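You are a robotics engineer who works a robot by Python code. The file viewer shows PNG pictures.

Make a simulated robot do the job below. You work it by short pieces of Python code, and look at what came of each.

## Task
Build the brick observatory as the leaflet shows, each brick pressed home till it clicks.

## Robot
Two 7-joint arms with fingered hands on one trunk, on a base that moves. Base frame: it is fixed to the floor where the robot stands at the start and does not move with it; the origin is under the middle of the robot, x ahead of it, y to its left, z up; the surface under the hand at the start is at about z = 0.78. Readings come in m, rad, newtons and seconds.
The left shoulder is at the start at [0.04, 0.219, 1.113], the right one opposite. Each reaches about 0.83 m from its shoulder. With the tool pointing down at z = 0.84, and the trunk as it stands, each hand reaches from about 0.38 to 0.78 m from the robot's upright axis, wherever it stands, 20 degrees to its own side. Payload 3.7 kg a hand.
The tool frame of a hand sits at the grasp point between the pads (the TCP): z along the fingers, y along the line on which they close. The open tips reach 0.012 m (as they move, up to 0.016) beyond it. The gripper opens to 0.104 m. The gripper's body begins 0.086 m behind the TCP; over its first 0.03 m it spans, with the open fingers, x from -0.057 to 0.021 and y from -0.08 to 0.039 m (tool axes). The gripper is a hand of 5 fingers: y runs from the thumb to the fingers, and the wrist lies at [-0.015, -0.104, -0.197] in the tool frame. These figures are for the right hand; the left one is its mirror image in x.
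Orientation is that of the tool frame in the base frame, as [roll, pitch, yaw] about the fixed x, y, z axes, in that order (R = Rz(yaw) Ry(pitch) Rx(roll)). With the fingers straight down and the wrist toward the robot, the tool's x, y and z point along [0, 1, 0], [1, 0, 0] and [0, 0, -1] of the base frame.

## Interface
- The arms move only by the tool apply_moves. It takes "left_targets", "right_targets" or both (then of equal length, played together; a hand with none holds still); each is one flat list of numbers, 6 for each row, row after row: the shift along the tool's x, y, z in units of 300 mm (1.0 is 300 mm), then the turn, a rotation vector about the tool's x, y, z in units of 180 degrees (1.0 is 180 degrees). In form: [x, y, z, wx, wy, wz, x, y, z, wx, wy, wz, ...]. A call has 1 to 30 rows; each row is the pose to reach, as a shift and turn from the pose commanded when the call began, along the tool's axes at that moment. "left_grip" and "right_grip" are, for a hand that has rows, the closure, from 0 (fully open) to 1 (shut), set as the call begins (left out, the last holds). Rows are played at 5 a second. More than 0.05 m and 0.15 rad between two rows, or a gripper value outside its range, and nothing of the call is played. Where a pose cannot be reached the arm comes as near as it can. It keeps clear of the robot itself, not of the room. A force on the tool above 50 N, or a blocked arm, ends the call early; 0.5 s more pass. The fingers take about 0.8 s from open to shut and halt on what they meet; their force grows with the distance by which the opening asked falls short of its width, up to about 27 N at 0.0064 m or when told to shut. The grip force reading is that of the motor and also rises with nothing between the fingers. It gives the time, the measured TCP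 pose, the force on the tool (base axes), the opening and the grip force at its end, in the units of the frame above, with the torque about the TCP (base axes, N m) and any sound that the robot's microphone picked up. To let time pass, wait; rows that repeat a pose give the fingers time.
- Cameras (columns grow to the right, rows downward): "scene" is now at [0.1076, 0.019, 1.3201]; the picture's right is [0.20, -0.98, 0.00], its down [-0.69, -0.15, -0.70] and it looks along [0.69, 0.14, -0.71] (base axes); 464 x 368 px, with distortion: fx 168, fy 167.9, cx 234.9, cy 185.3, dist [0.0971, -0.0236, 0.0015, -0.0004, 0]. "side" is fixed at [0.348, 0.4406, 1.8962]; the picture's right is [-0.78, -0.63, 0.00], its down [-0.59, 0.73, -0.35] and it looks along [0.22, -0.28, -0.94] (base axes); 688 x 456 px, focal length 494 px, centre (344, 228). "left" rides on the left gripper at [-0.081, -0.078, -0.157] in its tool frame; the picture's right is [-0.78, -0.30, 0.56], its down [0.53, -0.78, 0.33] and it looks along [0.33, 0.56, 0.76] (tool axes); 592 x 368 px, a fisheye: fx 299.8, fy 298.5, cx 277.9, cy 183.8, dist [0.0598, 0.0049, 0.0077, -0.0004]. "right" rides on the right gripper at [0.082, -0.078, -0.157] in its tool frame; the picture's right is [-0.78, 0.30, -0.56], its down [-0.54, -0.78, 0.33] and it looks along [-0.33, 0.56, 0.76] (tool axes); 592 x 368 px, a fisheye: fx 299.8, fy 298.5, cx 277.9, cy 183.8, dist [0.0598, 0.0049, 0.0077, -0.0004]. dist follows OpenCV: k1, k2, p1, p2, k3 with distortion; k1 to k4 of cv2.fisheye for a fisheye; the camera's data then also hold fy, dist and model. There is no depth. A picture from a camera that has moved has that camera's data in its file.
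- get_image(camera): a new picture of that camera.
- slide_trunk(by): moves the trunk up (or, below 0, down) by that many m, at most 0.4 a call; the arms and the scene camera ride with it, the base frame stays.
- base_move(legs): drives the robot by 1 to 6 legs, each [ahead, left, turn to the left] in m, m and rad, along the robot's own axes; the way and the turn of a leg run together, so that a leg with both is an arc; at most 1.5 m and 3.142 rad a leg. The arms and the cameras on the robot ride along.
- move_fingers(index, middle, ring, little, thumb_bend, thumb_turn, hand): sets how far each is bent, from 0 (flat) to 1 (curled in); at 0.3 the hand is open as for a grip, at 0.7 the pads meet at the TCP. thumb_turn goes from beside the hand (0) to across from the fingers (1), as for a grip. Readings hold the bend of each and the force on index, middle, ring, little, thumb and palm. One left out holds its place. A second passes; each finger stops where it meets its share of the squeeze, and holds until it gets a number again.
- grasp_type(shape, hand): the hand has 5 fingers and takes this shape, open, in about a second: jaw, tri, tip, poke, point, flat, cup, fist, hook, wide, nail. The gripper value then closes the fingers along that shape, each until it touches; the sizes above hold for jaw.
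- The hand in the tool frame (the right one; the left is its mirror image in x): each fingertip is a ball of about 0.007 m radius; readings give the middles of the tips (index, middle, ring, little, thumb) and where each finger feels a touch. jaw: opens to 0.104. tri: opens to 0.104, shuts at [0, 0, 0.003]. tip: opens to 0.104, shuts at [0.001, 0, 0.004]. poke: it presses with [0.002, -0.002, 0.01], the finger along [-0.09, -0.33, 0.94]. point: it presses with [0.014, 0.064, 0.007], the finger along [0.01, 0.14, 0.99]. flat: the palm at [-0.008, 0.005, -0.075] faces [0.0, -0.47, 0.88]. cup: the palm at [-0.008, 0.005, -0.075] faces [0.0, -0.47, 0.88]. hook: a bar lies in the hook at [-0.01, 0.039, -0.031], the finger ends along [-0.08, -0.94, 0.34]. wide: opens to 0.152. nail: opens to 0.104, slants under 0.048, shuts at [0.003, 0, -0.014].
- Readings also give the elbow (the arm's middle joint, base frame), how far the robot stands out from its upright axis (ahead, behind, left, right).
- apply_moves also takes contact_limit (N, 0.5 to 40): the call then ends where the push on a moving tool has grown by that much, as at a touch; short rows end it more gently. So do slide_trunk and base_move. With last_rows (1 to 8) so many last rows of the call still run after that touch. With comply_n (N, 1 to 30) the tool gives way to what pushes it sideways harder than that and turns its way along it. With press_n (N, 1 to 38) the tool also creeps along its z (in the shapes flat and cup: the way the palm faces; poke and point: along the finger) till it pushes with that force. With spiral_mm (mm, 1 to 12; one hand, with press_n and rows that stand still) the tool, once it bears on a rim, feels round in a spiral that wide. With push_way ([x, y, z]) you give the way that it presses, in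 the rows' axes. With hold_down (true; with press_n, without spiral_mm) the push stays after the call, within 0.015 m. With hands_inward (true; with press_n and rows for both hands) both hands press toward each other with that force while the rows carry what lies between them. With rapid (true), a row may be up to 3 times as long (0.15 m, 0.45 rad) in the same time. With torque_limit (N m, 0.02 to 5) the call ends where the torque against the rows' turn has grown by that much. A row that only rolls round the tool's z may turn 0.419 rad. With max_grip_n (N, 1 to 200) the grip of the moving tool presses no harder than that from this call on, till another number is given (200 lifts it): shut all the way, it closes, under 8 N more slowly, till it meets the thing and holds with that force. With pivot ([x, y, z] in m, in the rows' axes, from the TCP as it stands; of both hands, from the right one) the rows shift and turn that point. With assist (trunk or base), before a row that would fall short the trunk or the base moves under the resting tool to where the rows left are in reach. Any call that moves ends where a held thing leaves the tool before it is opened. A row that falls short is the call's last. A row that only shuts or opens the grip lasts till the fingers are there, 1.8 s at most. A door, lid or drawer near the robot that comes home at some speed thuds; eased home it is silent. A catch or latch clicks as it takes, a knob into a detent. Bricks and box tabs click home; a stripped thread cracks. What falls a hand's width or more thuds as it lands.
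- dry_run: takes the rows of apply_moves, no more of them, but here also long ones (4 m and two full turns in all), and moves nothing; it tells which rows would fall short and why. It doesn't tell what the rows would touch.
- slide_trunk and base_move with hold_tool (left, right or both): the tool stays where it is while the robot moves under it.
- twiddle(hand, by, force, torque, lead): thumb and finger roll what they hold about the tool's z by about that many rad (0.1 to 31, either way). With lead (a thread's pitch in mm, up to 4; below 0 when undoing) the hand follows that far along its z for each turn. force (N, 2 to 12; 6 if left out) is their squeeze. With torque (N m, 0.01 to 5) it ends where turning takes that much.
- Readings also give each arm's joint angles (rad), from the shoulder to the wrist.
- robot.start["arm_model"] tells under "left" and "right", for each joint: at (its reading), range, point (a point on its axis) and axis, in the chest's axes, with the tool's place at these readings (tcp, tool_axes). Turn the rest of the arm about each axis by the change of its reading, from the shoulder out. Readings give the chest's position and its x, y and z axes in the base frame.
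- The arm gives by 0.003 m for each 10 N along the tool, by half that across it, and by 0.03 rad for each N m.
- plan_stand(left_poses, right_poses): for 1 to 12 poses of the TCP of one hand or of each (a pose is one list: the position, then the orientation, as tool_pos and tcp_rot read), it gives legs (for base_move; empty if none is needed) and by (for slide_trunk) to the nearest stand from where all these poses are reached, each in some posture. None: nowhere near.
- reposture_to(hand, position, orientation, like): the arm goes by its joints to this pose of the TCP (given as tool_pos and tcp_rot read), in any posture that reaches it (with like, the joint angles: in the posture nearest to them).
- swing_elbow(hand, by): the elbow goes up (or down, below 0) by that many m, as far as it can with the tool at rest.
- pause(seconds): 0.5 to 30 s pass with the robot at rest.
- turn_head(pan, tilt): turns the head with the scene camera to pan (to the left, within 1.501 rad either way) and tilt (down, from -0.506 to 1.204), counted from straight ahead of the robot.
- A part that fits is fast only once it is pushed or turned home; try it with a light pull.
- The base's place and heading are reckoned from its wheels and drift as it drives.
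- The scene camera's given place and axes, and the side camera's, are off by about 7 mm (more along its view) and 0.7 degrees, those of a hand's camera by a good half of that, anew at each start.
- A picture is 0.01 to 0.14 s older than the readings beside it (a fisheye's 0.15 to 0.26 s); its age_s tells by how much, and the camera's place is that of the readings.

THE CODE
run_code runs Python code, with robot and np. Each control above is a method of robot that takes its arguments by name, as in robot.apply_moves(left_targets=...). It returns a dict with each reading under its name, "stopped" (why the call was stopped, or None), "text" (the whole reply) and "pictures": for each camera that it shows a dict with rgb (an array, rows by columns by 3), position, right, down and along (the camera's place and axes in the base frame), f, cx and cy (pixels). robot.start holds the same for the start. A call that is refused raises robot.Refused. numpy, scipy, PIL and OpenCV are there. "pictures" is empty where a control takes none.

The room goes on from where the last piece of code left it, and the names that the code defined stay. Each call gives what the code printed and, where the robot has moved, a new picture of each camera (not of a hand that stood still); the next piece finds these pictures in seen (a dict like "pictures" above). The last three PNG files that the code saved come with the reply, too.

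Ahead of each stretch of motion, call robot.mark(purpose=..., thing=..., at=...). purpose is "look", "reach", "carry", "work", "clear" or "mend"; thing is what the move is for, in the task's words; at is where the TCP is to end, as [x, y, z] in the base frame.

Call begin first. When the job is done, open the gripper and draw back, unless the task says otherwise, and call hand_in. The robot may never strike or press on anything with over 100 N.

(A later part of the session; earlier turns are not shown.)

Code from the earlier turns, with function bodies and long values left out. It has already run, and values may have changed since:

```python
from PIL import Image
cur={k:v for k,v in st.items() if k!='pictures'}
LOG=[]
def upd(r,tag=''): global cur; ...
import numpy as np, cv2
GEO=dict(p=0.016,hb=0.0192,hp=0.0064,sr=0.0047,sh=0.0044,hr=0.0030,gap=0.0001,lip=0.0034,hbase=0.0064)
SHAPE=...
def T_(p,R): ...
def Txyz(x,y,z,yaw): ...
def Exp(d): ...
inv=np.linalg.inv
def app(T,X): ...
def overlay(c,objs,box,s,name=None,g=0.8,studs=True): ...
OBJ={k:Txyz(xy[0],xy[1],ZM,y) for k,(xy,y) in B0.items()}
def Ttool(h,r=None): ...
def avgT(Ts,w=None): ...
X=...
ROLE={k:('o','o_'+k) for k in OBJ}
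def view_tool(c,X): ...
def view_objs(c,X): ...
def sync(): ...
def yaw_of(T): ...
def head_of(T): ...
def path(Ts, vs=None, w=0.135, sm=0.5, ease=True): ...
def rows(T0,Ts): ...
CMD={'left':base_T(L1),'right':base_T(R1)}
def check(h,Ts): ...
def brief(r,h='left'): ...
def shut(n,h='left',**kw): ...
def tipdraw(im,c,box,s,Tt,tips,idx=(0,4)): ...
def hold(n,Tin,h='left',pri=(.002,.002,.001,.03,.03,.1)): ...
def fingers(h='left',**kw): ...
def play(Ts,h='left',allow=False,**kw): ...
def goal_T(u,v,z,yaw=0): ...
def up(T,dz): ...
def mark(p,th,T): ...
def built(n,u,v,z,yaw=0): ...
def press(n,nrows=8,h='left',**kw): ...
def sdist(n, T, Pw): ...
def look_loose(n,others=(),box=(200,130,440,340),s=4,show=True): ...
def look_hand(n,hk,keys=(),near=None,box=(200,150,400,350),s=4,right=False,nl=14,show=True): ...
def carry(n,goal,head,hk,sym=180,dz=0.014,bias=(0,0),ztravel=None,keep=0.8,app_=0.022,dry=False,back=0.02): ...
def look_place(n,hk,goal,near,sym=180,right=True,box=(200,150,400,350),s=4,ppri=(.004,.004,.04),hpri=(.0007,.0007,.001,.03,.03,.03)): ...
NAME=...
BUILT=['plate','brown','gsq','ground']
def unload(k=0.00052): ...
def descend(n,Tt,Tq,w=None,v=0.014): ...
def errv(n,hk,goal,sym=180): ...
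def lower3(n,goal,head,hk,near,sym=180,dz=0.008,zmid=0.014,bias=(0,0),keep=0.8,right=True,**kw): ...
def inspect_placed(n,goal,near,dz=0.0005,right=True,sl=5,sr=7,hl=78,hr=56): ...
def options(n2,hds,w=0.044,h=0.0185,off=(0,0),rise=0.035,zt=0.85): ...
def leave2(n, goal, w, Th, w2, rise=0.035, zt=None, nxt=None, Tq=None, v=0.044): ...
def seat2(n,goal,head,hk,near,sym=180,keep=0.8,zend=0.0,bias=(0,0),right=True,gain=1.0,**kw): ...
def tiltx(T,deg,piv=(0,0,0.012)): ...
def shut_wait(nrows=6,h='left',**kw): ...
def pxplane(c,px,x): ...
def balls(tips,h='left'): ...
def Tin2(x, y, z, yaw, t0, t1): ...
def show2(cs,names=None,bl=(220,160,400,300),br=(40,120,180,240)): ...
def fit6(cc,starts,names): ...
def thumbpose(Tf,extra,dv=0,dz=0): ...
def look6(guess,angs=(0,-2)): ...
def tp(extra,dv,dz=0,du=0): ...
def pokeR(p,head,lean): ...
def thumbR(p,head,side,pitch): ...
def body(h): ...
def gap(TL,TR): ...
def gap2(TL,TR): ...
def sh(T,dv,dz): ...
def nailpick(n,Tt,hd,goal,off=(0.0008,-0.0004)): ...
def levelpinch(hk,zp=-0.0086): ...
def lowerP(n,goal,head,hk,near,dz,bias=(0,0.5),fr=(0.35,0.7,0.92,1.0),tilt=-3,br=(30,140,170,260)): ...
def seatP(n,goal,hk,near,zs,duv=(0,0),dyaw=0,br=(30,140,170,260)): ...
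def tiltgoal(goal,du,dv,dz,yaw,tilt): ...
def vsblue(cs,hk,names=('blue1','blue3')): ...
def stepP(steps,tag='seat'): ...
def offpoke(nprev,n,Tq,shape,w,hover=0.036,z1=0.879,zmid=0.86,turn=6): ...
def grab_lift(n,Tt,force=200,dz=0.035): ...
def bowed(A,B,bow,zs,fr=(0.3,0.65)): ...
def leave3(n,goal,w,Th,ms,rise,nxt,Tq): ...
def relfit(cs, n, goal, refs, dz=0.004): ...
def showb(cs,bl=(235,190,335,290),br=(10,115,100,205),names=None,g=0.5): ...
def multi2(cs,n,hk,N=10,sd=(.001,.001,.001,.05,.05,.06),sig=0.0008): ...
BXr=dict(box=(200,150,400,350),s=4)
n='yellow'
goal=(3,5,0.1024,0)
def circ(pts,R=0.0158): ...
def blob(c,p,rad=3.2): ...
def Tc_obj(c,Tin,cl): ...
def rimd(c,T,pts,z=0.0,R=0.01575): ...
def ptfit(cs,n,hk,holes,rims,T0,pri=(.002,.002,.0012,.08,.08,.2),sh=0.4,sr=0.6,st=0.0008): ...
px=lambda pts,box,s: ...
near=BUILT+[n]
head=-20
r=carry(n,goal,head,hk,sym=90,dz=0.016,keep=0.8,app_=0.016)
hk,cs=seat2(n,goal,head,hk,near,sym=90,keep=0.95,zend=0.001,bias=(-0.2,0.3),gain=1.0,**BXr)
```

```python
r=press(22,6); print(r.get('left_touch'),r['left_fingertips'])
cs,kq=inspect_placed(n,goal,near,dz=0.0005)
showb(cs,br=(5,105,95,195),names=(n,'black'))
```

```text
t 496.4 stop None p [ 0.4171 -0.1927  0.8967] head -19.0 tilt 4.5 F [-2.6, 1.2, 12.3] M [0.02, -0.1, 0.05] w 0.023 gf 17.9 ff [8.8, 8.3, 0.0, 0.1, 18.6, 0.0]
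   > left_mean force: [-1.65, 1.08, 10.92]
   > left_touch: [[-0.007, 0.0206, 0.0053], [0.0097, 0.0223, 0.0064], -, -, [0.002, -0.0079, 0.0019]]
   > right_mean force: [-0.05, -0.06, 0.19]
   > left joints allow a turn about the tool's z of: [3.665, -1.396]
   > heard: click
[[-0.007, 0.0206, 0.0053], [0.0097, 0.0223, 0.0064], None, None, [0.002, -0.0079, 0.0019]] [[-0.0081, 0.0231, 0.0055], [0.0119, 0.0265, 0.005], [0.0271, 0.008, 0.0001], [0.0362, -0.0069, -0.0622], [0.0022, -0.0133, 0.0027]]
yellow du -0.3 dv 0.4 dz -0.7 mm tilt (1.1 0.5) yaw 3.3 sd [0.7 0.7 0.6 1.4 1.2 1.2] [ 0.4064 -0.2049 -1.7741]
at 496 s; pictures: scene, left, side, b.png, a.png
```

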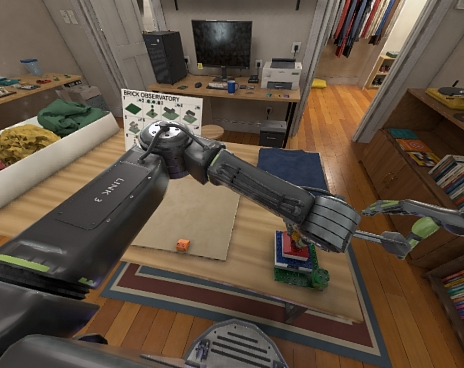

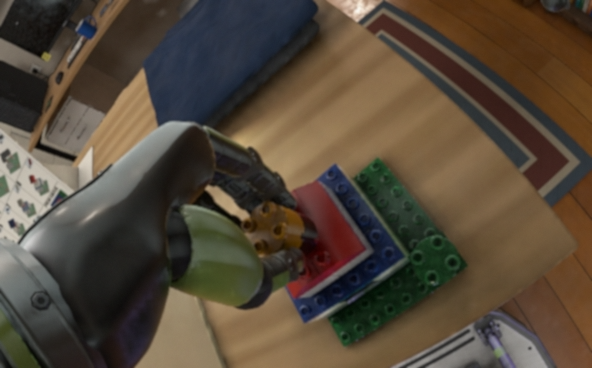

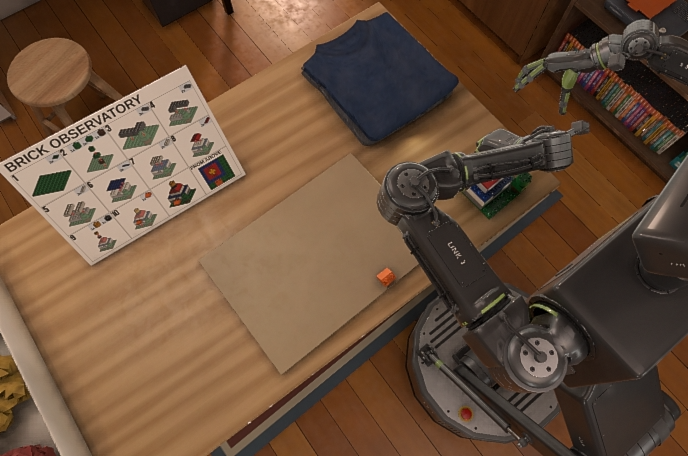

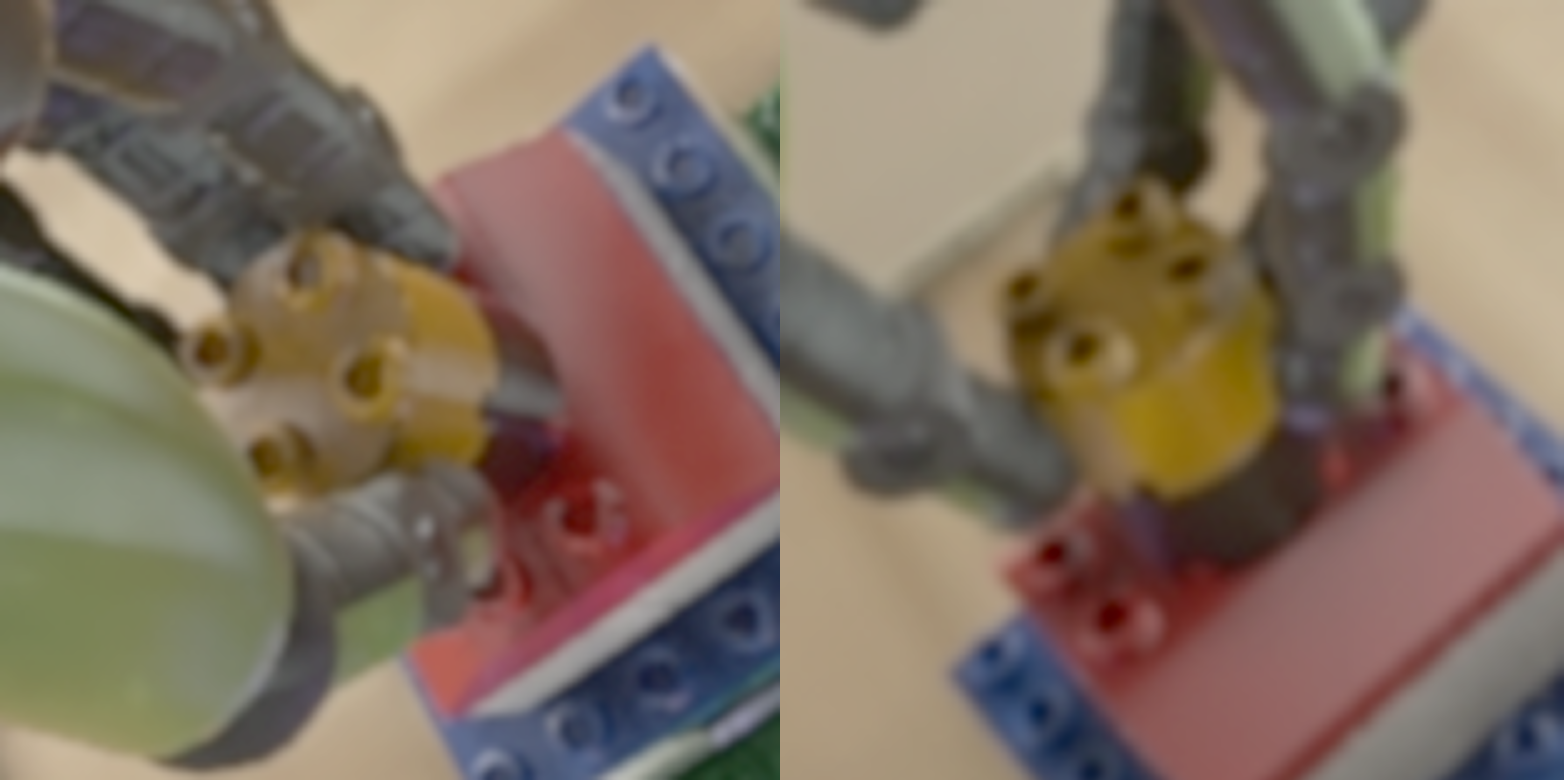

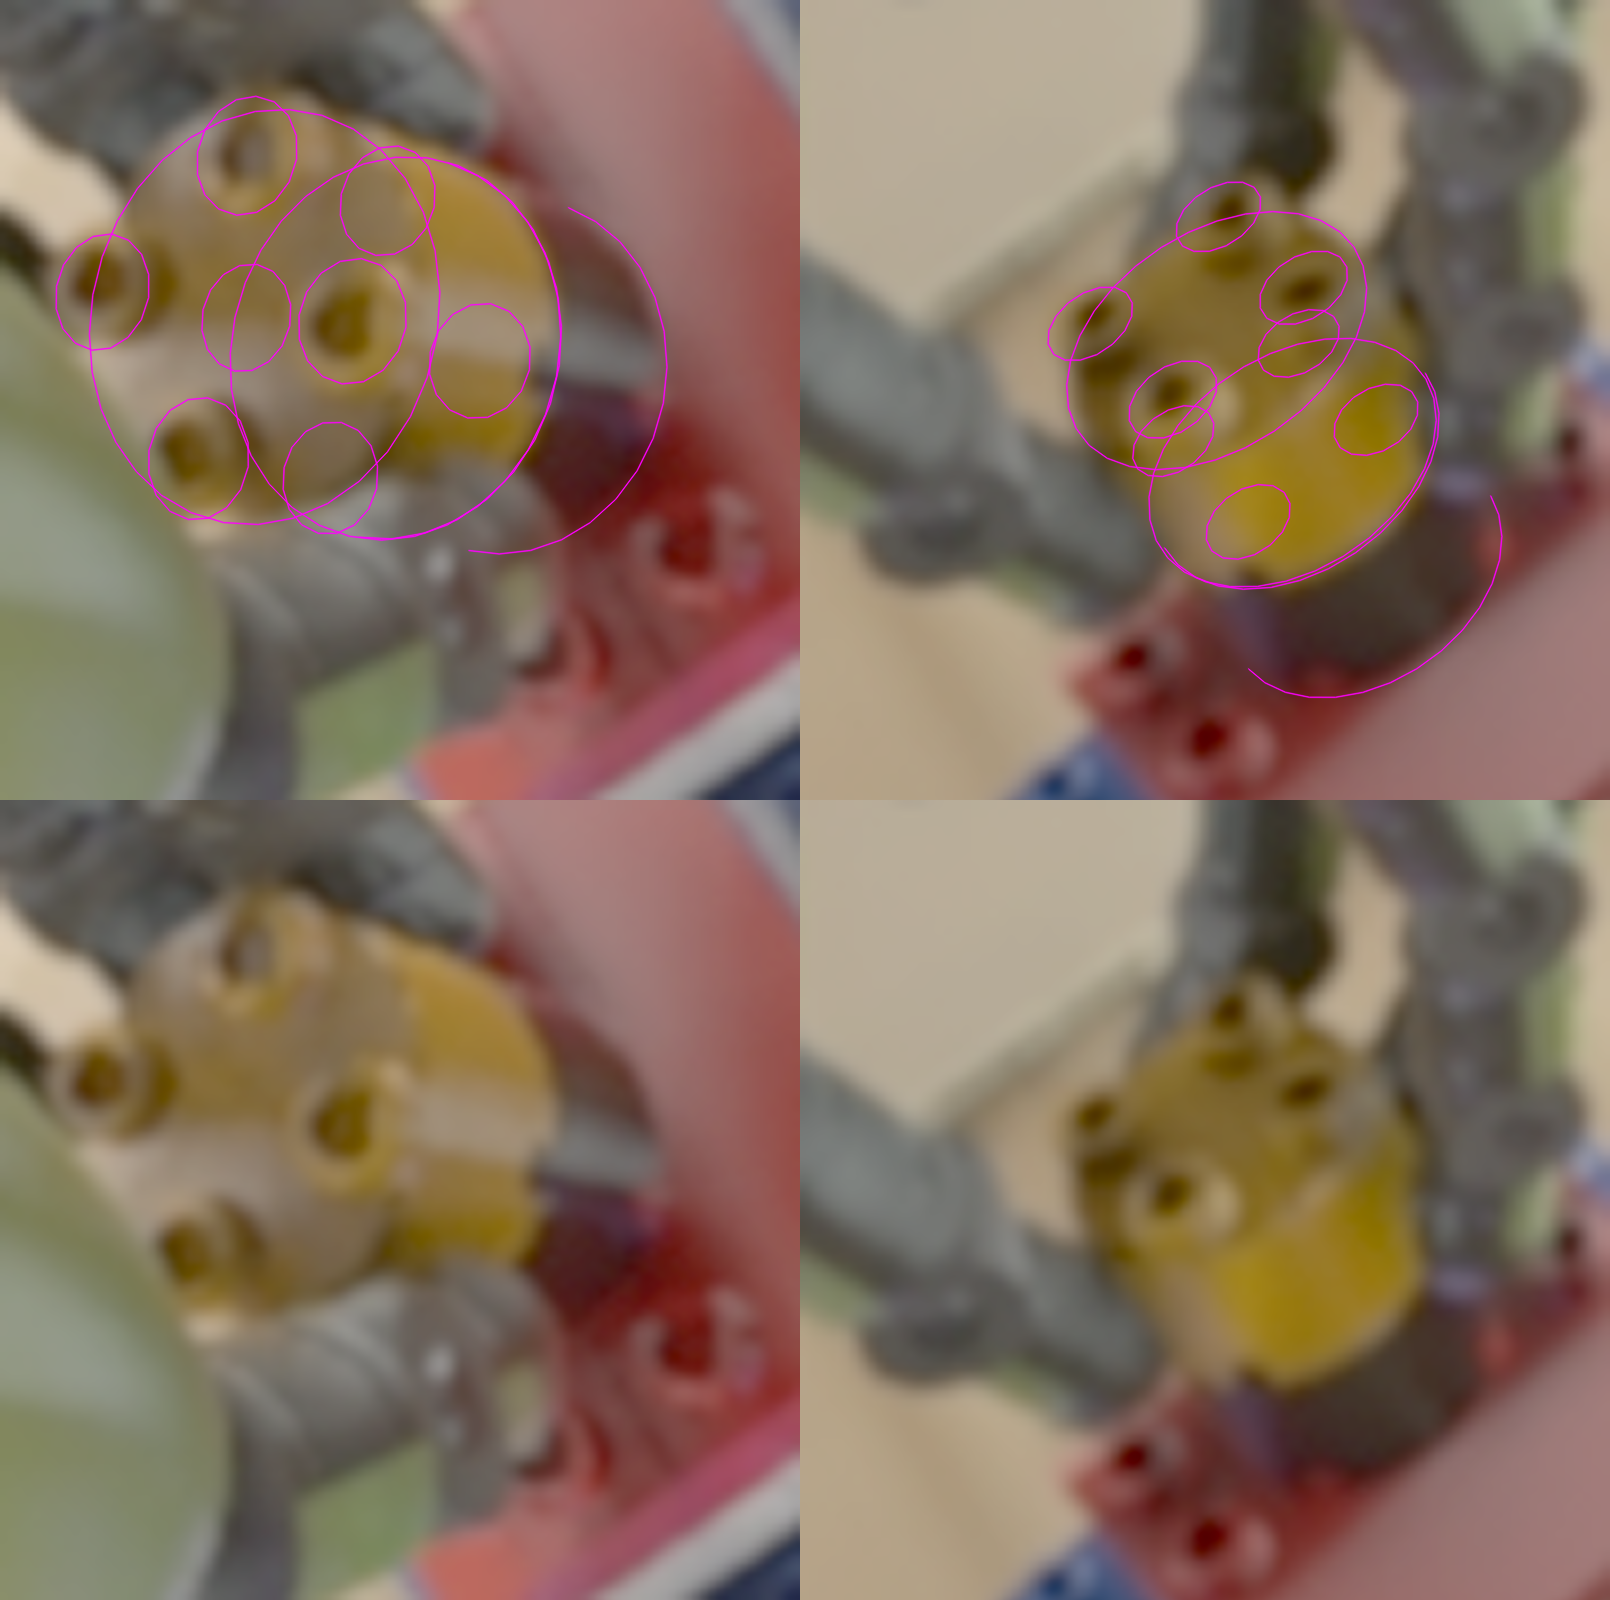

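```python
for m in BUILT+[n,'orange']:
    T=inv(OBJ['plate'])@OBJ[m]; print(m,SHAPE[m],(T[:2,3]/0.016+4).round(2),round(T[2,3]-GEO['hbase'],4),round(yaw_of(T)))
print(cur['left_joint angles'],cur['right_joint angles'],cur['chest position'])
```

```text
plate ('box', 8, 8, 'hbase') [4. 4.] -0.0048 0
brown ('round', 2, 2, 'hb') [7. 1.] -0.0 0
gsq ('box', 2, 2, 'hb') [7. 1.] 0.0192 0
ground ('round', 2, 2, 'hb') [7. 1.] 0.0384 0
greyR ('box', 4, 2, 'hb') [5. 4.] -0.0 90
greyM ('box', 4, 2, 'hb') [2. 3.] -0.0 0
greyL ('box', 4, 2, 'hb') [1. 6.] -0.0 90
greyFL ('box', 4, 2, 'hb') [4. 7.] -0.0 0
w6F ('box', 6, 2, 'hb') [1. 5.] 0.0192 90
w6N ('box', 6, 2, 'hb') [5. 5.] 0.0192 90
blue1 ('box', 6, 2, 'hp') [3. 7.] 0.0384 0
blue3 ('box', 6, 2, 'hp') [3. 3.] 0.0384 0
blue2 ('box', 6, 2, 'hp') [3. 5.] 0.0384 0
w4F ('box', 4, 2, 'hb') [2. 5.] 0.0448 90
w4N ('box', 4, 2, 'hb') [4. 5.] 0.0448 90
red1 ('slope', 4, 2, 'hb') [2. 5.] 0.064 -90
red2 ('slope', 4, 2, 'hb') [4. 5.] 0.064 90
black ('round', 2, 2, 'hb') [3. 5.] 0.0832 0
yellow ('round', 2, 2, 'hb') [2.98 5.02] 0.1017 3
orange ('slope', 2, 2, 'hb') [-18.11   3.13] 0.0019 179
[1.648, -0.019, -1.663, 1.923, 1.068, -1.627, 1.859] [0.244, 1.419, -0.239, 1.955, -1.33, 0.922, -3.005] [0.0949, -0.0032, 1.1122]
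at 496 s; pictures: none, as the robot has not moved
```

```python
built('yellow',3,5,0.1024,0); 
if 'yellow' not in BUILT: BUILT.append('yellow')
sync()
tipsamples=[(tag,d['left_shape'],d['left_grip_width'],d['left_fingertips'],d['left_finger forces']) for tag,d in LOG if d.get('left_shape')=='tip']
for t_ in tipsamples[:14]: print(t_)
def TinO(t,v=0.0015,z=0.0145,tipz=0.004):
    # the tool in the slope's frame: y along +u, leaning t degrees away from the wall
    t=np.radians(t); x=np.array([0,np.cos(t),np.sin(t)]); y=np.array([1.,0,0]); R=np.c_[x,y,np.cross(x,y)]
    return T_(np.array([0,v,z])-R@[0,0,tipz],R)
goalO=(3,1,0,0)
TIP=lambda w: np.array([[-0.001,w/2+0.007,0.004],[0.0088,-0.004,-0.05],[0.025,-0.0066,-0.055],[0.036,-0.008,-0.062],[0,-w/2-0.007,0.0025]])
def clear2(Tt,tips,skip=(),top=4):
    B=np.r_[balls(tips),body('left'),[[0.045,0.02,-0.065,0.012],[0.045,0.015,-0.09,0.013]]]; Pw=app(Tt,B[:,:3]); out=[]
    for m in OBJ:
        if m in skip or ROLE[m][0]=='h': continue
        d=sdist(m,OBJ[m],Pw)-B[:,3]; i=d.argmin(); out.append((round(float(d[i])*1e3,1),m,(B[i,:3]*1e3).round().astype(int).tolist()))
    return sorted(out)[:top]
CMD['left']=Ttool('left')
for t in (15,20,25,30,35):
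    Tp=goal_T(*goalO)@TinO(t); Tq=OBJ['orange']@TinO(t)
    print(t,clear2(Tp,TIP(0.030),skip=('orange','plate'),top=6))
    print('   place',robot.dry_run(left_targets=rows(CMD['left'],[up(CMD['left'],0.04),up(Tp,0.05),Tp]))['text'][:400])
    print('   pick',robot.dry_run(left_targets=rows(CMD['left'],[up(CMD['left'],0.04),up(Tq,0.05),Tq]))['text'][:400])
```

```text
('', 'tip', 0.0979, [[-0.0002, 0.0577, 0.0033], [0.0092, -0.0043, -0.0441], [0.0246, -0.0068, -0.0551], [0.0358, -0.008, -0.0609], [-0.0004, -0.0577, 0.0018]], [0.0, 0.1, 0.1, 0.1, 0.0, 0.0])
('down', 'tip', 0.0427, [[0.0, 0.0285, 0.0042], [0.0089, -0.0042, -0.0468], [0.0246, -0.0068, -0.0551], [0.0362, -0.009, -0.0624], [0.0002, -0.0304, 0.003]], [0.0, 0.1, 0.0, 0.1, 0.0, 0.1])
('shut', 'tip', 0.0118, [[0.0003, 0.0121, 0.0037], [0.0086, -0.0041, -0.0471], [0.0246, -0.0068, -0.0551], [0.0362, -0.009, -0.0624], [0.0001, -0.0138, 0.0031]], [0.0, 0.1, 0.0, 0.0, 0.1, 0.0])
('around', 'tip', 0.0402, [[-0.0001, 0.0276, 0.0036], [0.009, -0.0045, -0.0475], [0.0246, -0.0068, -0.0551], [0.0362, -0.009, -0.0624], [-0.0007, -0.0294, 0.0043]], [0.0, 0.0, 0.0, 0.0, 0.1, 0.1])
('centre', 'tip', 0.0402, [[-0.0001, 0.0276, 0.0036], [0.009, -0.0045, -0.0475], [0.0246, -0.0068, -0.0551], [0.0362, -0.009, -0.0624], [-0.0007, -0.0294, 0.0043]], [0.0, 0.0, 0.0, 0.0, 0.0, 0.0])
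('', 'tip', 0.0291, [[-0.001, 0.0215, 0.0028], [0.0084, -0.0035, -0.0481], [0.0248, -0.0064, -0.0558], [0.0363, -0.008, -0.0625], [0.0004, -0.0226, 0.0032]], [0.1, 0.0, 0.0, 0.0, 0.1, 0.1])
('', 'tip', 0.0271, [[-0.0011, 0.0204, 0.0042], [0.0088, -0.0034, -0.05], [0.0237, -0.0064, -0.0577], [0.0372, -0.0084, -0.0646], [-0.0002, -0.0225, 0.0035]], [0.0, 0.0, 0.0, 0.1, 0.0, 0.1])
('lift', 'tip', 0.0284, [[-0.0005, 0.0223, 0.004], [0.0091, -0.0034, -0.047], [0.025, -0.0062, -0.0566], [0.0361, -0.0076, -0.0621], [0.0003, -0.0231, 0.0031]], [0.1, 0.0, 0.0, 0.0, 0.0, 0.0])
('deep', 'tip', 0.0359, [[-0.0003, 0.026, 0.0035], [0.0091, -0.0034, -0.047], [0.0252, -0.0075, -0.0545], [0.0361, -0.0076, -0.0621], [0.0005, -0.0282, 0.0036]], [0.0, 0.0, 0.0, 0.0, 0.0, 0.0])
('close', 'tip', 0.0272, [[-0.0002, 0.0211, 0.0034], [0.0073, -0.0046, -0.0511], [0.025, -0.0066, -0.0578], [0.0357, -0.0076, -0.0643], [-0.0004, -0.0223, 0.0027]], [0.0, 0.0, 0.1, 0.0, 0.0, 0.0])
('', 'tip', 0.0274, [[0.0005, 0.0219, 0.0038], [0.0089, -0.0043, -0.0478], [0.0254, -0.0073, -0.0553], [0.0351, -0.0083, -0.0625], [-0.0001, -0.0231, 0.0027]], [0.0, 0.0, 0.0, 0.0, 0.0, 0.0])
('up', 'tip', 0.0274, [[0.0005, 0.0219, 0.0038], [0.0089, -0.0043, -0.0478], [0.0254, -0.0073, -0.0553], [0.0351, -0.0083, -0.0625], [-0.0001, -0.0231, 0.0027]], [0.0, 0.0, 0.0, 0.0, 0.1, 0.0])
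15 [(-2.4, 'red2', [45, 20, -65]), (1.2, 'w4N', [36, 22, -44]), (2.1, 'blue3', [25, 22, -36]), (3.8, 'ground', [-1, 37, -37]), (3.8, 'red1', [36, 2, -56]), (7.1, 'greyM', [0, -22, 2])]
   place every row is in reach
left fingertips at the last pose, as now bent (base frame): [[0.353, -0.2, 0.794], [0.372, -0.206, 0.799], [0.388, -0.191, 0.807], [0.384, -0.174, 0.87], [0.37, -0.166, 0.798]]
   pick every row is in reach
left fingertips at the last pose, as now bent (base frame): [[0.477, 0.168, 0.797], [0.459, 0.174, 0.802], [0.442, 0.159, 0.811], [0.446, 0.142, 0.873], [0.46, 0.134, 0.801]]
20 [(4.1, 'red2', [36, 22, -44]), (4.9, 'blue3', [25, 22, -36]), (5.1, 'ground', [-1, 37, -37]), (6.3, 'w4N', [36, 22, -44]), (6.7, 'gsq', [-1, 34, -29]), (7.2, 'greyM', [0, -22, 2])]
   place every row is in reach
left fingertips at the last pose, as now bent (base frame): [[0.353, -0.2, 0.793], [0.371, -0.206, 0.8], [0.387, -0.191, 0.81], [0.378, -0.173, 0.871], [0.37, -0.166, 0.798]]
   pick every row is in reach
left fingertips at the last pose, as now bent (base frame): [[0.477, 0.168, 0.796], [0.459, 0.174, 0.803], [0.443, 0.159, 0.813], [0.452, 0.14, 0.874], [0.461, 0.134, 0.801]]
25 [(6.3, 'gsq', [-1, 34, -29]), (6.7, 'ground', [-1, 37, -37]), (7.3, 'greyM', [0, -22, 2]), (7.7, 'w6F', [0, -22, 2]), (8.0, 'blue3', [25, 22, -36]), (8.2, 'greyR', [-1, 22, 4])]
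   place every row is in reach
left fingertips at the last pose, as now bent (base frame): [[0.354, -0.2, 0.792], [0.371, -0.206, 0.801], [0.386, -0.191, 0.812], [0.372, -0.172, 0.872], [0.369, -0.166, 0.798]]
   pick every row is in reach
left fingertips at the last pose, as now bent (base frame): [[0.477, 0.168, 0.796], [0.46, 0.174, 0.804], [0.444, 0.159, 0.815], [0.459, 0.139, 0.875], [0.461, 0.134, 0.802]]
30 [(5.7, 'gsq', [-1, 35, -33]), (7.5, 'greyM', [0, -22, 2]), (7.8, 'w6F', [0, -22, 2]), (8.2, 'greyR', [-1, 22, 4]), (8.4, 'ground', [-1, 37, -37]), (9.0, 'w6N', [-1, 22, 4])]
   place every row is in reach
left fingertips at the last pose, as now bent (base frame): [[0.354, -0.2, 0.792], [0.371, -0.206, 0.802], [0.385, -0.191, 0.813], [0.365, -0.17, 0.872], [0.369, -0.166, 0.799]]
   pick every row is in reach
left fingertips at the last pose, as now bent (base frame): [[0.476, 0.168, 0.795], [0.46, 0.174, 0.805], [0.446, 0.158, 0.817], [0.465, 0.137, 0.875], [0.461, 0.133, 0.802]]
35 [(5.5, 'gsq', [-1, 35, -33]), (7.6, 'greyM', [0, -22, 2]), (7.9, 'w6F', [0, -22, 2]), (8.1, 'greyR', [-1, 22, 4]), (9.0, 'w6N', [-1, 22, 4]), (10.2, 'ground', [-1, 35, -33])]
   place every row is in reach
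left fingertips at the last pose, as now bent (base frame): [[0.355, -0.2, 0.791], [0.37, -0.206, 0.803], [0.383, -0.19, 0.815], [0.359, -0.169, 0.871], [0.369, -0.166, 0.799]]
   pick every row is in reach
left fingertips at the last pose, as now bent (base frame): [[0.476, 0.168, 0.794], [0.46, 0.174, 0.806], [0.447, 0.158, 0.819], [0.472, 0.136, 0.874], [0.461, 0.134, 0.802]]
at 496 s; pictures: scene, side
```

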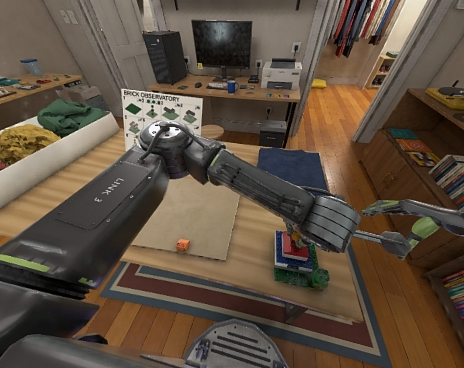

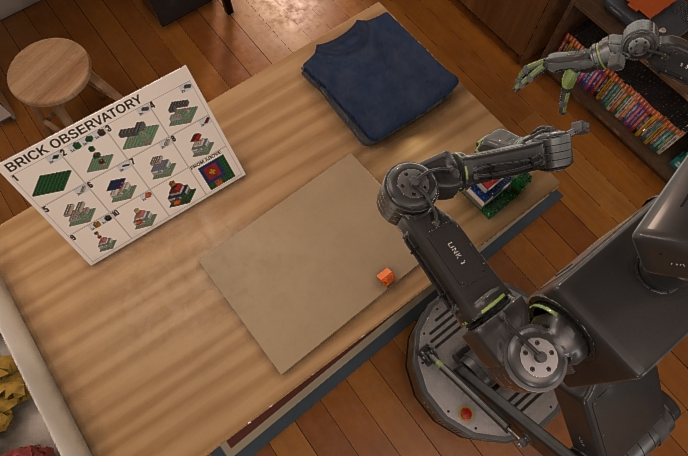

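```python
nprev='yellow'; n='orange'; goal=goalO; LEAN=25
Tq=OBJ[n]@TinO(LEAN); Th=up(Tq,0.036)
T0=Ttool('left'); T1=up(T0,0.04)
mid=avgT([T1,Th],[0.72,0.28]); mid[2,3]=T1[2,3]+0.002; mid[0,3]+=0.015
m2=avgT([T1,Th],[0.25,0.75]); m2[2,3]=Th[2,3]+0.035; m2[0,3]+=0.015
CMD['left']=T0
P=path([T0,T1,mid,m2,Th],[0.015,0.044,0.046,0.04],sm=0.35); t=check('left',P+[Tq]); print(len(P),t)
print(min(gap(T,Ttool('right'))[0] for T in P))
if t.startswith('every'):
    mark('clear',NAME[nprev],T1)
    r=unload(); r=fingers(index=0.525,middle=0.52,thumb_bend=0.57)
    CMD['left']=Ttool('left')
    mark('reach',NAME[n],Tq); r=play(P,tag='hover',allow=True)
    r=upd(robot.grasp_type(shape='tip',hand='left'),'shape'); brief(r); print(r['left_fingertips']); CMD['left']=Ttool('left')
    c,Tt=look_loose(n,box=(180,110,440,340))
```

```text
18 every row is in reach
106
t 497.5 stop None p [ 0.4181 -0.1913  0.896 ] head -19.0 tilt 4.9 F [0.5, 0.7, -1.9] M [-0.02, -0.08, 0.02] w 0.0241 gf 9.1 ff [5.9, 3.9, 0.0, 0.0, 8.7, 0.0]
   > left_touch: [[-0.0065, 0.0163, 0.0045], [0.0091, 0.0187, 0.0047], -, -, [0.0019, -0.013, 0.0028]]
   > left joints allow a turn about the tool's z of: [3.665, -1.396]
t 499.0 stop None p [ 0.4183 -0.1912  0.8978] head -19.1 tilt 4.9 F [-0.3, 0.5, -0.2] M [-0.02, -0.01, 0.01] w 0.0423 gf 0.8 ff [0.1, 0.6, 0.1, 0.0, 0.0, 0.0]
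   > left_mean force: [0.16, 0.15, 0.24]
   > left_touch: [-, [0.0093, 0.0224, 0.0053], -, -, -]
   > right_mean force: [-0.04, -0.04, -0.06]
[[-6.1, 31.7, 4.5], [10.8, 28.8, 4.7], [27.1, 8.0, 0.1], [36.2, -6.9, -62.2], [2.9, -26.1, 2.9]] [0.51, 0.53, 0.7, 0.96, 0.54, 1.0]
t 503.3 stop None p [0.4652 0.1434 0.8419] head 77.7 tilt 25.2 F [-0.2, -0.1, -0.4] M [-0.01, -0.03, 0.01] w 0.0421 gf 0.0 ff [0.0, 0.0, 0.0, 0.1, 0.1, 0.0]
   > left joints allow a turn about the tool's z of: [5.585, -0.698]
t 504.2 stop None p [0.4649 0.1431 0.8437] head 77.7 tilt 25.1 F [-0.6, 0.2, 0.3] M [0.02, 0.02, -0.01] w 0.0964 gf 0.1 ff [0.0, 0.1, 0.0, 0.0, 0.0, 0.1]
[[-0.0003, 0.0572, 0.0033], [0.0088, -0.003, -0.0449], [0.0253, -0.0076, -0.0527], [0.0362, -0.0069, -0.0622], [-0.0001, -0.0578, 0.002]]
orange in tool [-0.0221  0.002   0.049 ] pos [0.4645 0.1452] yaw 77.2 chi {'orange': 0.4}
at 506 s; pictures: scene, left, side, a.png
```

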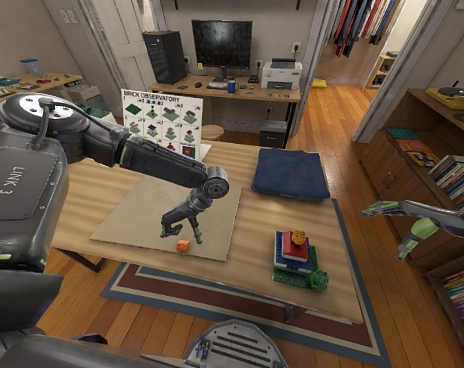

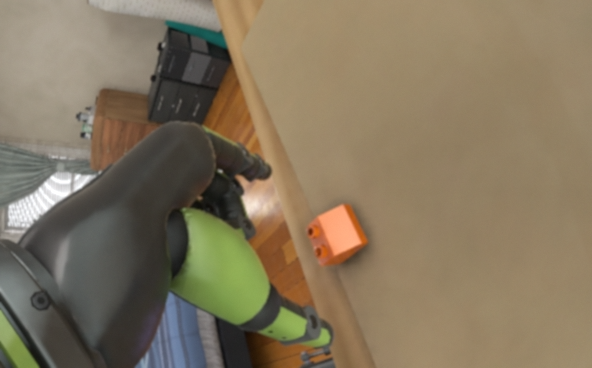

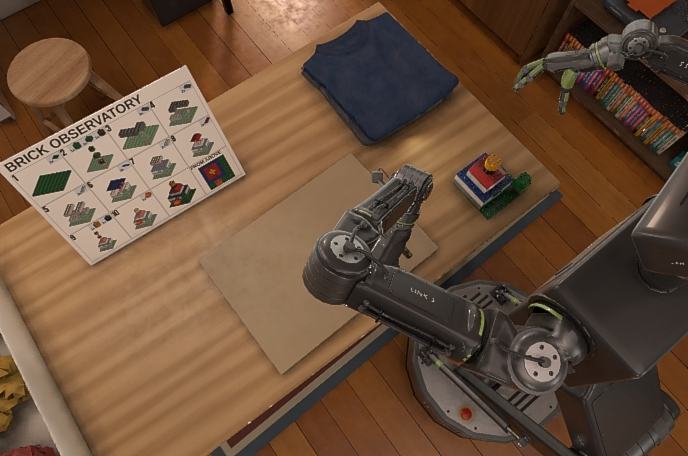

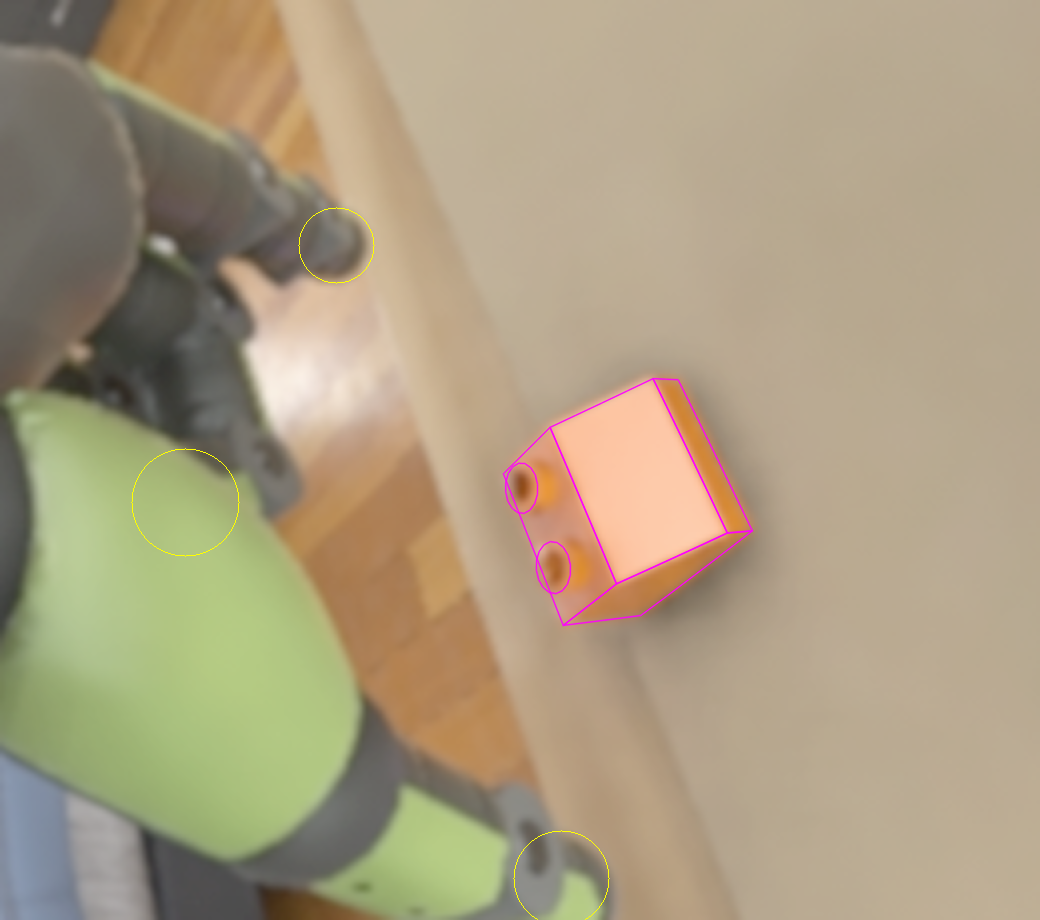

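```python
Tq=OBJ[n]@TinO(LEAN,v=0.002,z=0.0142,tipz=0.0037); mark('reach',NAME[n],Tq)
c,Tt=descend(n,Tt,Tq,w=0.044,v=0.011)
tips=np.array(cur['left_fingertips']); print('tips in slope',(app(inv(OBJ[n])@Tt,tips[[0,4]])*1e3).round(1))
box=(200,130,400,330); im=overlay(c,view_objs(c,X),box,4,g=0.6); tipdraw(im,c,box,4,Tt,cur['left_fingertips'],(0,4)); Image.fromarray(im).save('a.png')
```

```text
t 507.9 stop None p [0.4654 0.1472 0.8063] head 77.2 tilt 25.1 F [0.1, -0.4, 0.4] M [0.02, 0.02, -0.01] w 0.0434 gf 0.0 ff [0.1, 0.0, 0.1, 0.0, 0.0, 0.1]
   > left joints allow a turn about the tool's z of: [5.585, -0.698]
orange in tool [-0.0078 -0.0031  0.0154] pos [0.465  0.1431] yaw 76.6 chi {'orange': 1.2}
tips in slope [[ 32.6   1.9  13. ]
 [-26.7   1.7  14.6]]
at 508 s; pictures: scene, left, side, a.png
```

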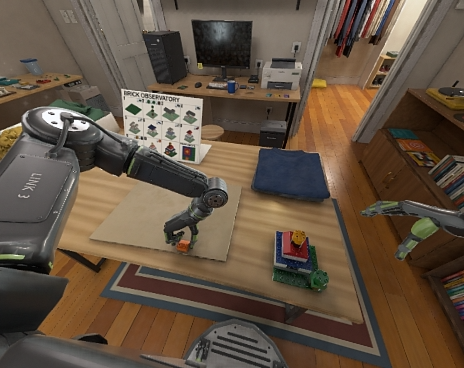

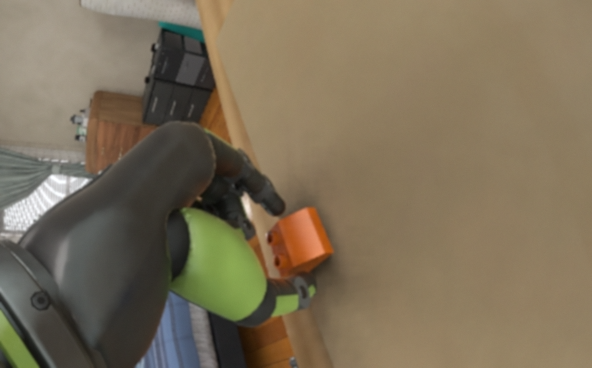

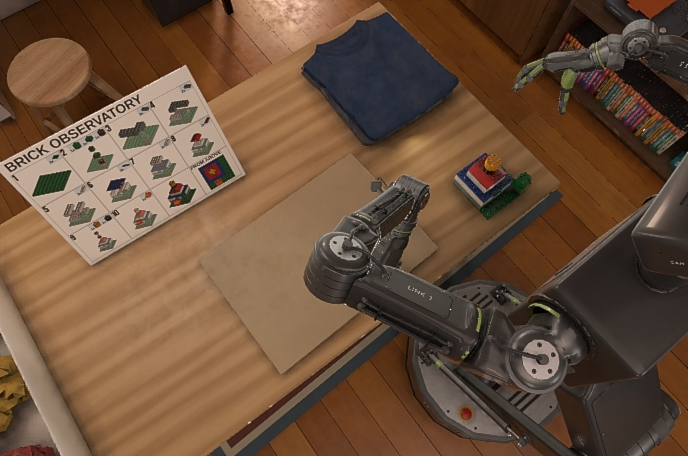

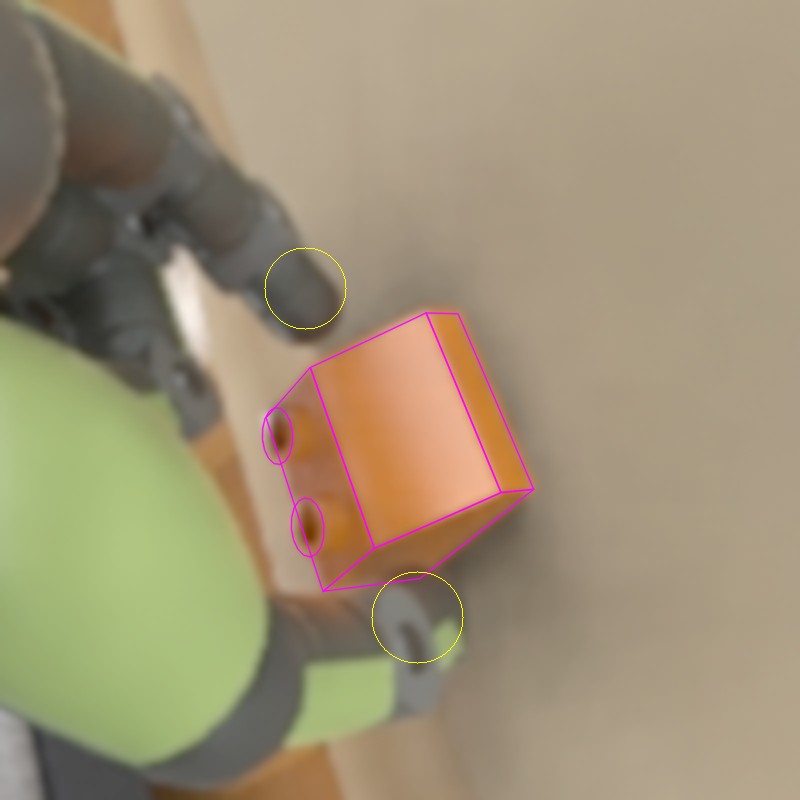

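```python
mark('carry',NAME[n],goal_T(*goal)@TinO(LEAN))
Tin=inv(Tt)@OBJ[n]
r=shut(200)
if r['left_finger forces'][4]<10: r=shut_wait(2)
T0=Ttool('left'); CMD['left']=T0
r=play([up(T0,z*0.035) for z in (0.12,0.35,0.7,1.0)],tag='lift',allow=True)
tch=r.get('left_touch'); print(tch)
Tin[1,3]=(tch[0][1]+tch[4][1])/2
HV=[]; hk=hold(n,Tin,pri=(.003,.002,.003,.08,.08,.1)); cs=look_hand(n,hk,near=[n],box=(220,160,380,320),s=5)
Tin=Exp(X[hk]); print('touch in slope',(app(inv(Tin),np.array([tch[0],tch[4]]))*1e3).round(1))
```

```text
t 509.4 stop None p [0.4654 0.1473 0.8065] head 77.2 tilt 25.1 F [0.2, 0.2, 0.1] M [-0.04, 0.01, -0.01] w 0.0239 gf 27.2 ff [24.3, 0.0, 0.0, 0.0, 24.2, 0.0]
   > left_mean force: [-0.07, 0.25, 0.07]
   > left_touch: [[0.0004, 0.0164, 0.0041], -, -, -, [0.0002, -0.0158, 0.0028]]
   > right_mean force: [-0.17, -0.05, 0.13]
   > left joints allow a turn about the tool's z of: [5.585, -0.698]
[[-0.0008, 0.0202, 0.0041], [0.0086, -0.0032, -0.0514], [-0.0001, -0.0188, 0.0023]] [0.59, 0.96, 0.98, 0.99, 0.61, 1.0]
t 510.7 stop None p [0.4618 0.1457 0.8399] head 77.2 tilt 25.0 F [-0.3, 0.1, -0.2] M [0.04, 0.02, 0.0] w 0.0239 gf 27.1 ff [25.9, 0.0, 0.1, 0.0, 25.9, 0.1]
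   > left_touch: [[0.0, 0.0172, 0.004], -, -, -, [-0.0001, -0.0143, 0.0029]]
   > left joints allow a turn about the tool's z of: [5.585, -0.698]
[[0.0, 0.0172, 0.004], None, None, None, [-0.0001, -0.0143, 0.0029]]
in hand [-7.7  2.  15.8] yaw 89.4 tilt [26.4 -0.9] sd [0.3 0.4 0.5] chi {'orange': 0.2}
touch in slope [[ 15.4   1.4  13.8]
 [-16.1   0.9  15.2]]
at 511 s; pictures: scene, left, side, a.png
```

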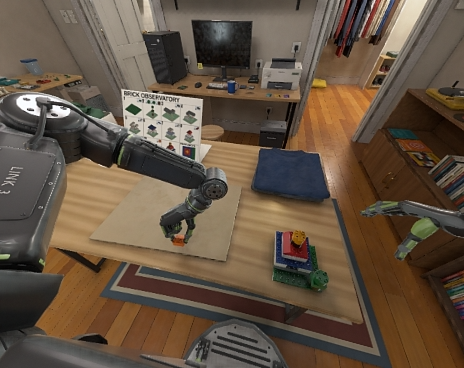

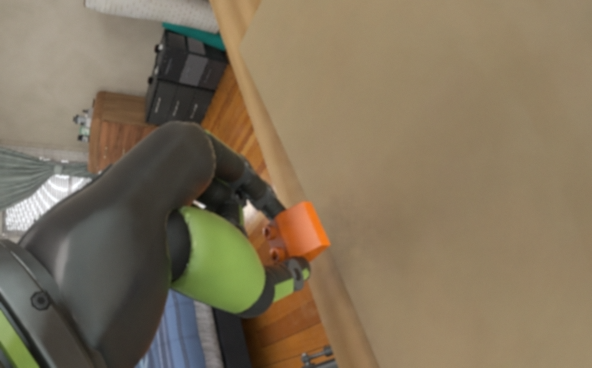

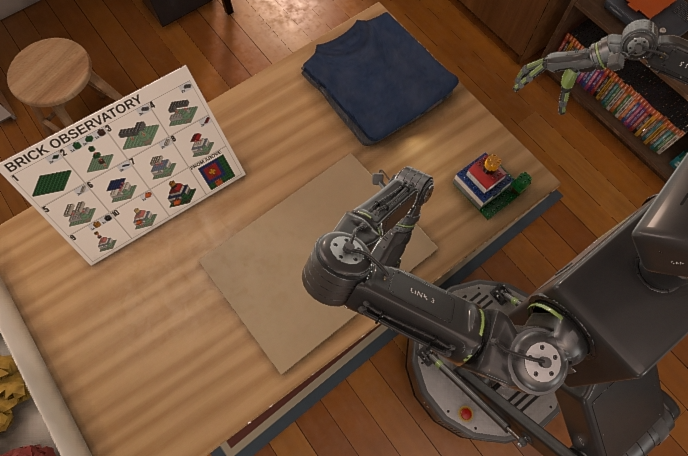

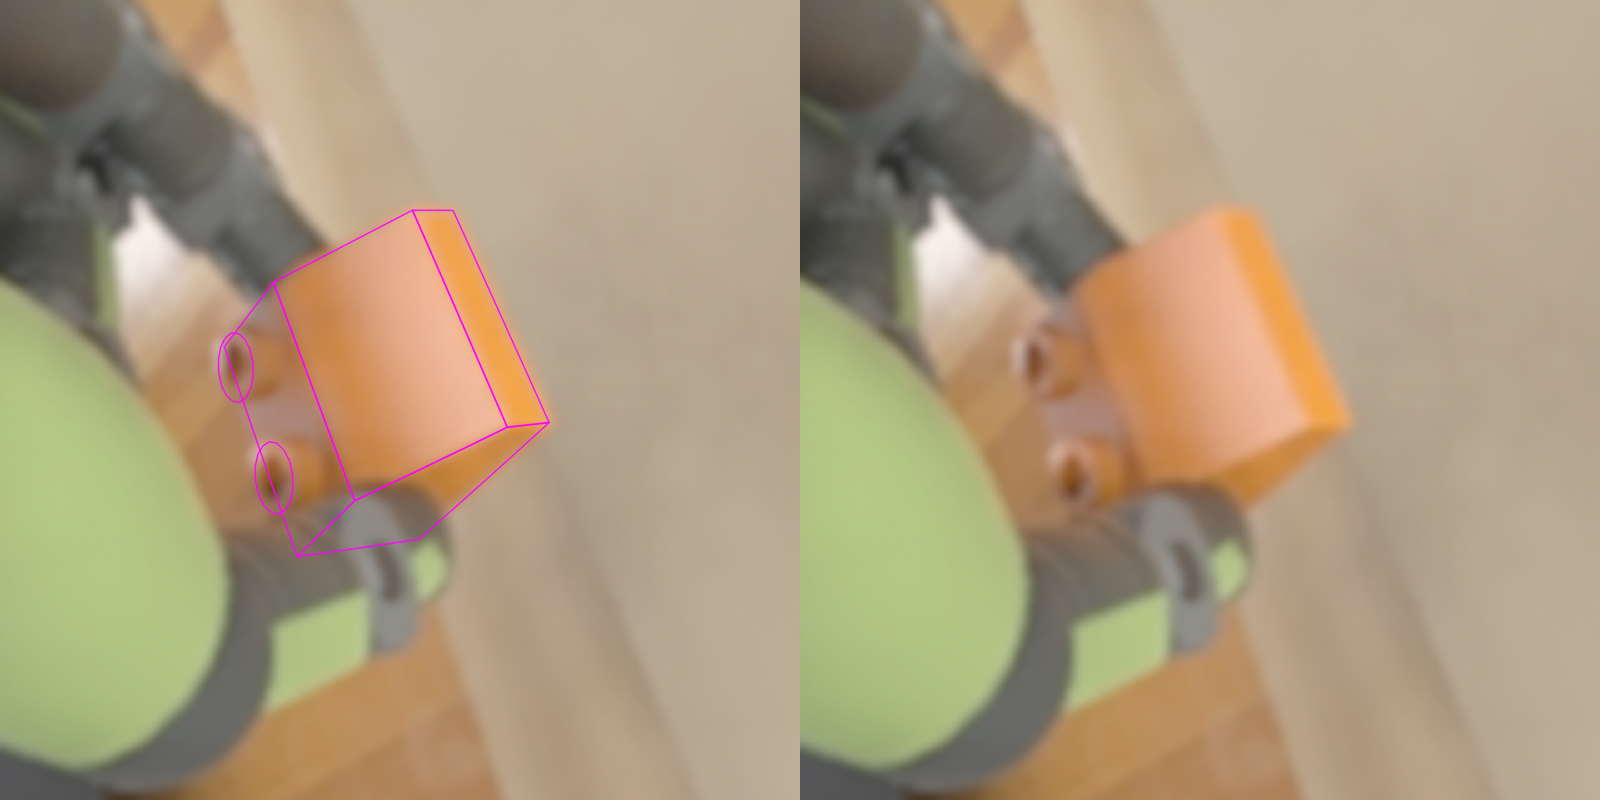

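```python
Tin=Exp(X[hk]); Tg=goal_T(*goal); Tt=view_tool(HV[-1],X); CMD['left']=Tt
def toolat(du,dv,dz,dyaw=0,Tin_=None): return goal_T(*goal)@Txyz(du*1e-3,dv*1e-3,dz*1e-3,dyaw)@inv(Exp(X[hk]) if Tin_ is None else Tin_)
B0=inv(Tg)@Tt@Tin; print(B0[:3,3]*1e3,yaw_of(B0))
y0=yaw_of(B0)%360; p0=B0[:3,3]*1e3
W=[Tt,toolat(p0[0]*0.78,p0[1]*0.95,p0[2]+22,y0*0.76),toolat(p0[0]*0.52,22,p0[2]+26,y0*0.48),toolat(p0[0]*0.27,-12,52,y0*0.2),toolat(-14,-18,34,3),toolat(0,-7,16,0)]
P=path(W,[0.044]*4+[0.016],sm=0.45); print(len(P),check('left',P))
CORN=np.array([[sx*0.016,sy*0.016,z] for sx in(-1,0,1) for sy in(-1,0,1) for z in(0,0.019)])
for T in P:
    Pw=app(T@Tin,CORN); d=min((float(sdist(m,OBJ[m],Pw).min()),m) for m in BUILT)
    print(T[:3,3].round(3),round(head_of(T)),clear2(T,cur['left_fingertips'],skip=(n,),top=1),round(d[0]*1e3,1),d[1],gap(T,Ttool('right'))[0])
```

```text
[-340.1625   32.3215   35.4895] 179.08120190381302
27 every row is in reach
[0.461 0.14  0.842] 74 [(190.1, 'yellow', [15, -104, -197])] 269.1 w6F 363
[0.458 0.129 0.845] 68 [(176.0, 'yellow', [15, -104, -197])] 257.2 blue3 350
[0.455 0.117 0.849] 60 [(161.1, 'yellow', [15, -104, -197])] 242.7 blue3 337
[0.452 0.104 0.853] 53 [(139.5, 'red1', [-82, -78, -157])] 228.4 blue3 315
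[0.449 0.091 0.856] 45 [(118.2, 'yellow', [-82, -78, -157])] 214.6 blue3 293
[0.446 0.079 0.86 ] 38 [(94.9, 'yellow', [-82, -78, -157])] 201.3 blue3 276
[0.443 0.066 0.862] 30 [(76.1, 'yellow', [-82, -78, -157])] 188.2 blue3 264
[0.439 0.054 0.863] 23 [(64.0, 'yellow', [-82, -78, -157])] 175.4 blue3 257
[0.435 0.041 0.864] 15 [(60.7, 'yellow', [-82, -78, -157])] 163.0 blue3 255
[0.431 0.029 0.864] 8 [(65.8, 'yellow', [-82, -78, -157])] 150.9 blue3 250
[0.427 0.016 0.865] 0 [(77.2, 'yellow', [-82, -78, -157])] 139.3 blue3 247
[0.423 0.004 0.865] -7 [(92.3, 'yellow', [-82, -78, -157])] 128.0 blue3 248
[ 0.418 -0.009  0.866] -15 [(105.1, 'red1', [17, 10, -85])] 115.2 blue3 253
[ 0.412 -0.02   0.865] -22 [(93.6, 'red1', [17, 10, -85])] 100.4 blue3 262
[ 0.404 -0.032  0.863] -30 [(83.2, 'red1', [17, 10, -85])] 86.1 blue3 272
[ 0.397 -0.043  0.862] -37 [(71.0, 'red1', [0, 34, -50])] 72.1 blue3 284
[ 0.389 -0.054  0.861] -45 [(57.4, 'red1', [0, 36, -37])] 59.2 blue3 274
[ 0.382 -0.065  0.859] -52 [(45.7, 'red1', [0, 36, -37])] 48.4 blue3 264
[ 0.374 -0.077  0.858] -60 [(38.6, 'red1', [0, 36, -37])] 41.1 blue3 255
[ 0.368 -0.09   0.855] -67 [(28.6, 'blue3', [0, 20, 5])] 33.2 blue3 244
[ 0.363 -0.106  0.852] -75 [(18.7, 'blue3', [0, 20, 5])] 17.6 blue3 231
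[ 0.358 -0.123  0.848] -83 [(18.5, 'blue3', [0, 20, 5])] 10.6 blue3 217
[ 0.353 -0.14   0.843] -90 [(20.5, 'blue3', [0, 20, 5])] 13.4 blue3 204
[ 0.35  -0.157  0.839] -97 [(22.2, 'blue3', [0, 20, 5])] 16.2 blue3 191
[ 0.351 -0.167  0.83 ] -100 [(19.3, 'blue3', [0, 20, 5])] 12.5 blue3 182
[ 0.354 -0.173  0.824] -101 [(15.7, 'w6N', [0, 20, 5])] 8.9 blue3 176
[ 0.356 -0.176  0.821] -102 [(13.3, 'ground', [0, 35, -33])] 7.0 greyR 173
at 511 s; pictures: scene, side
```

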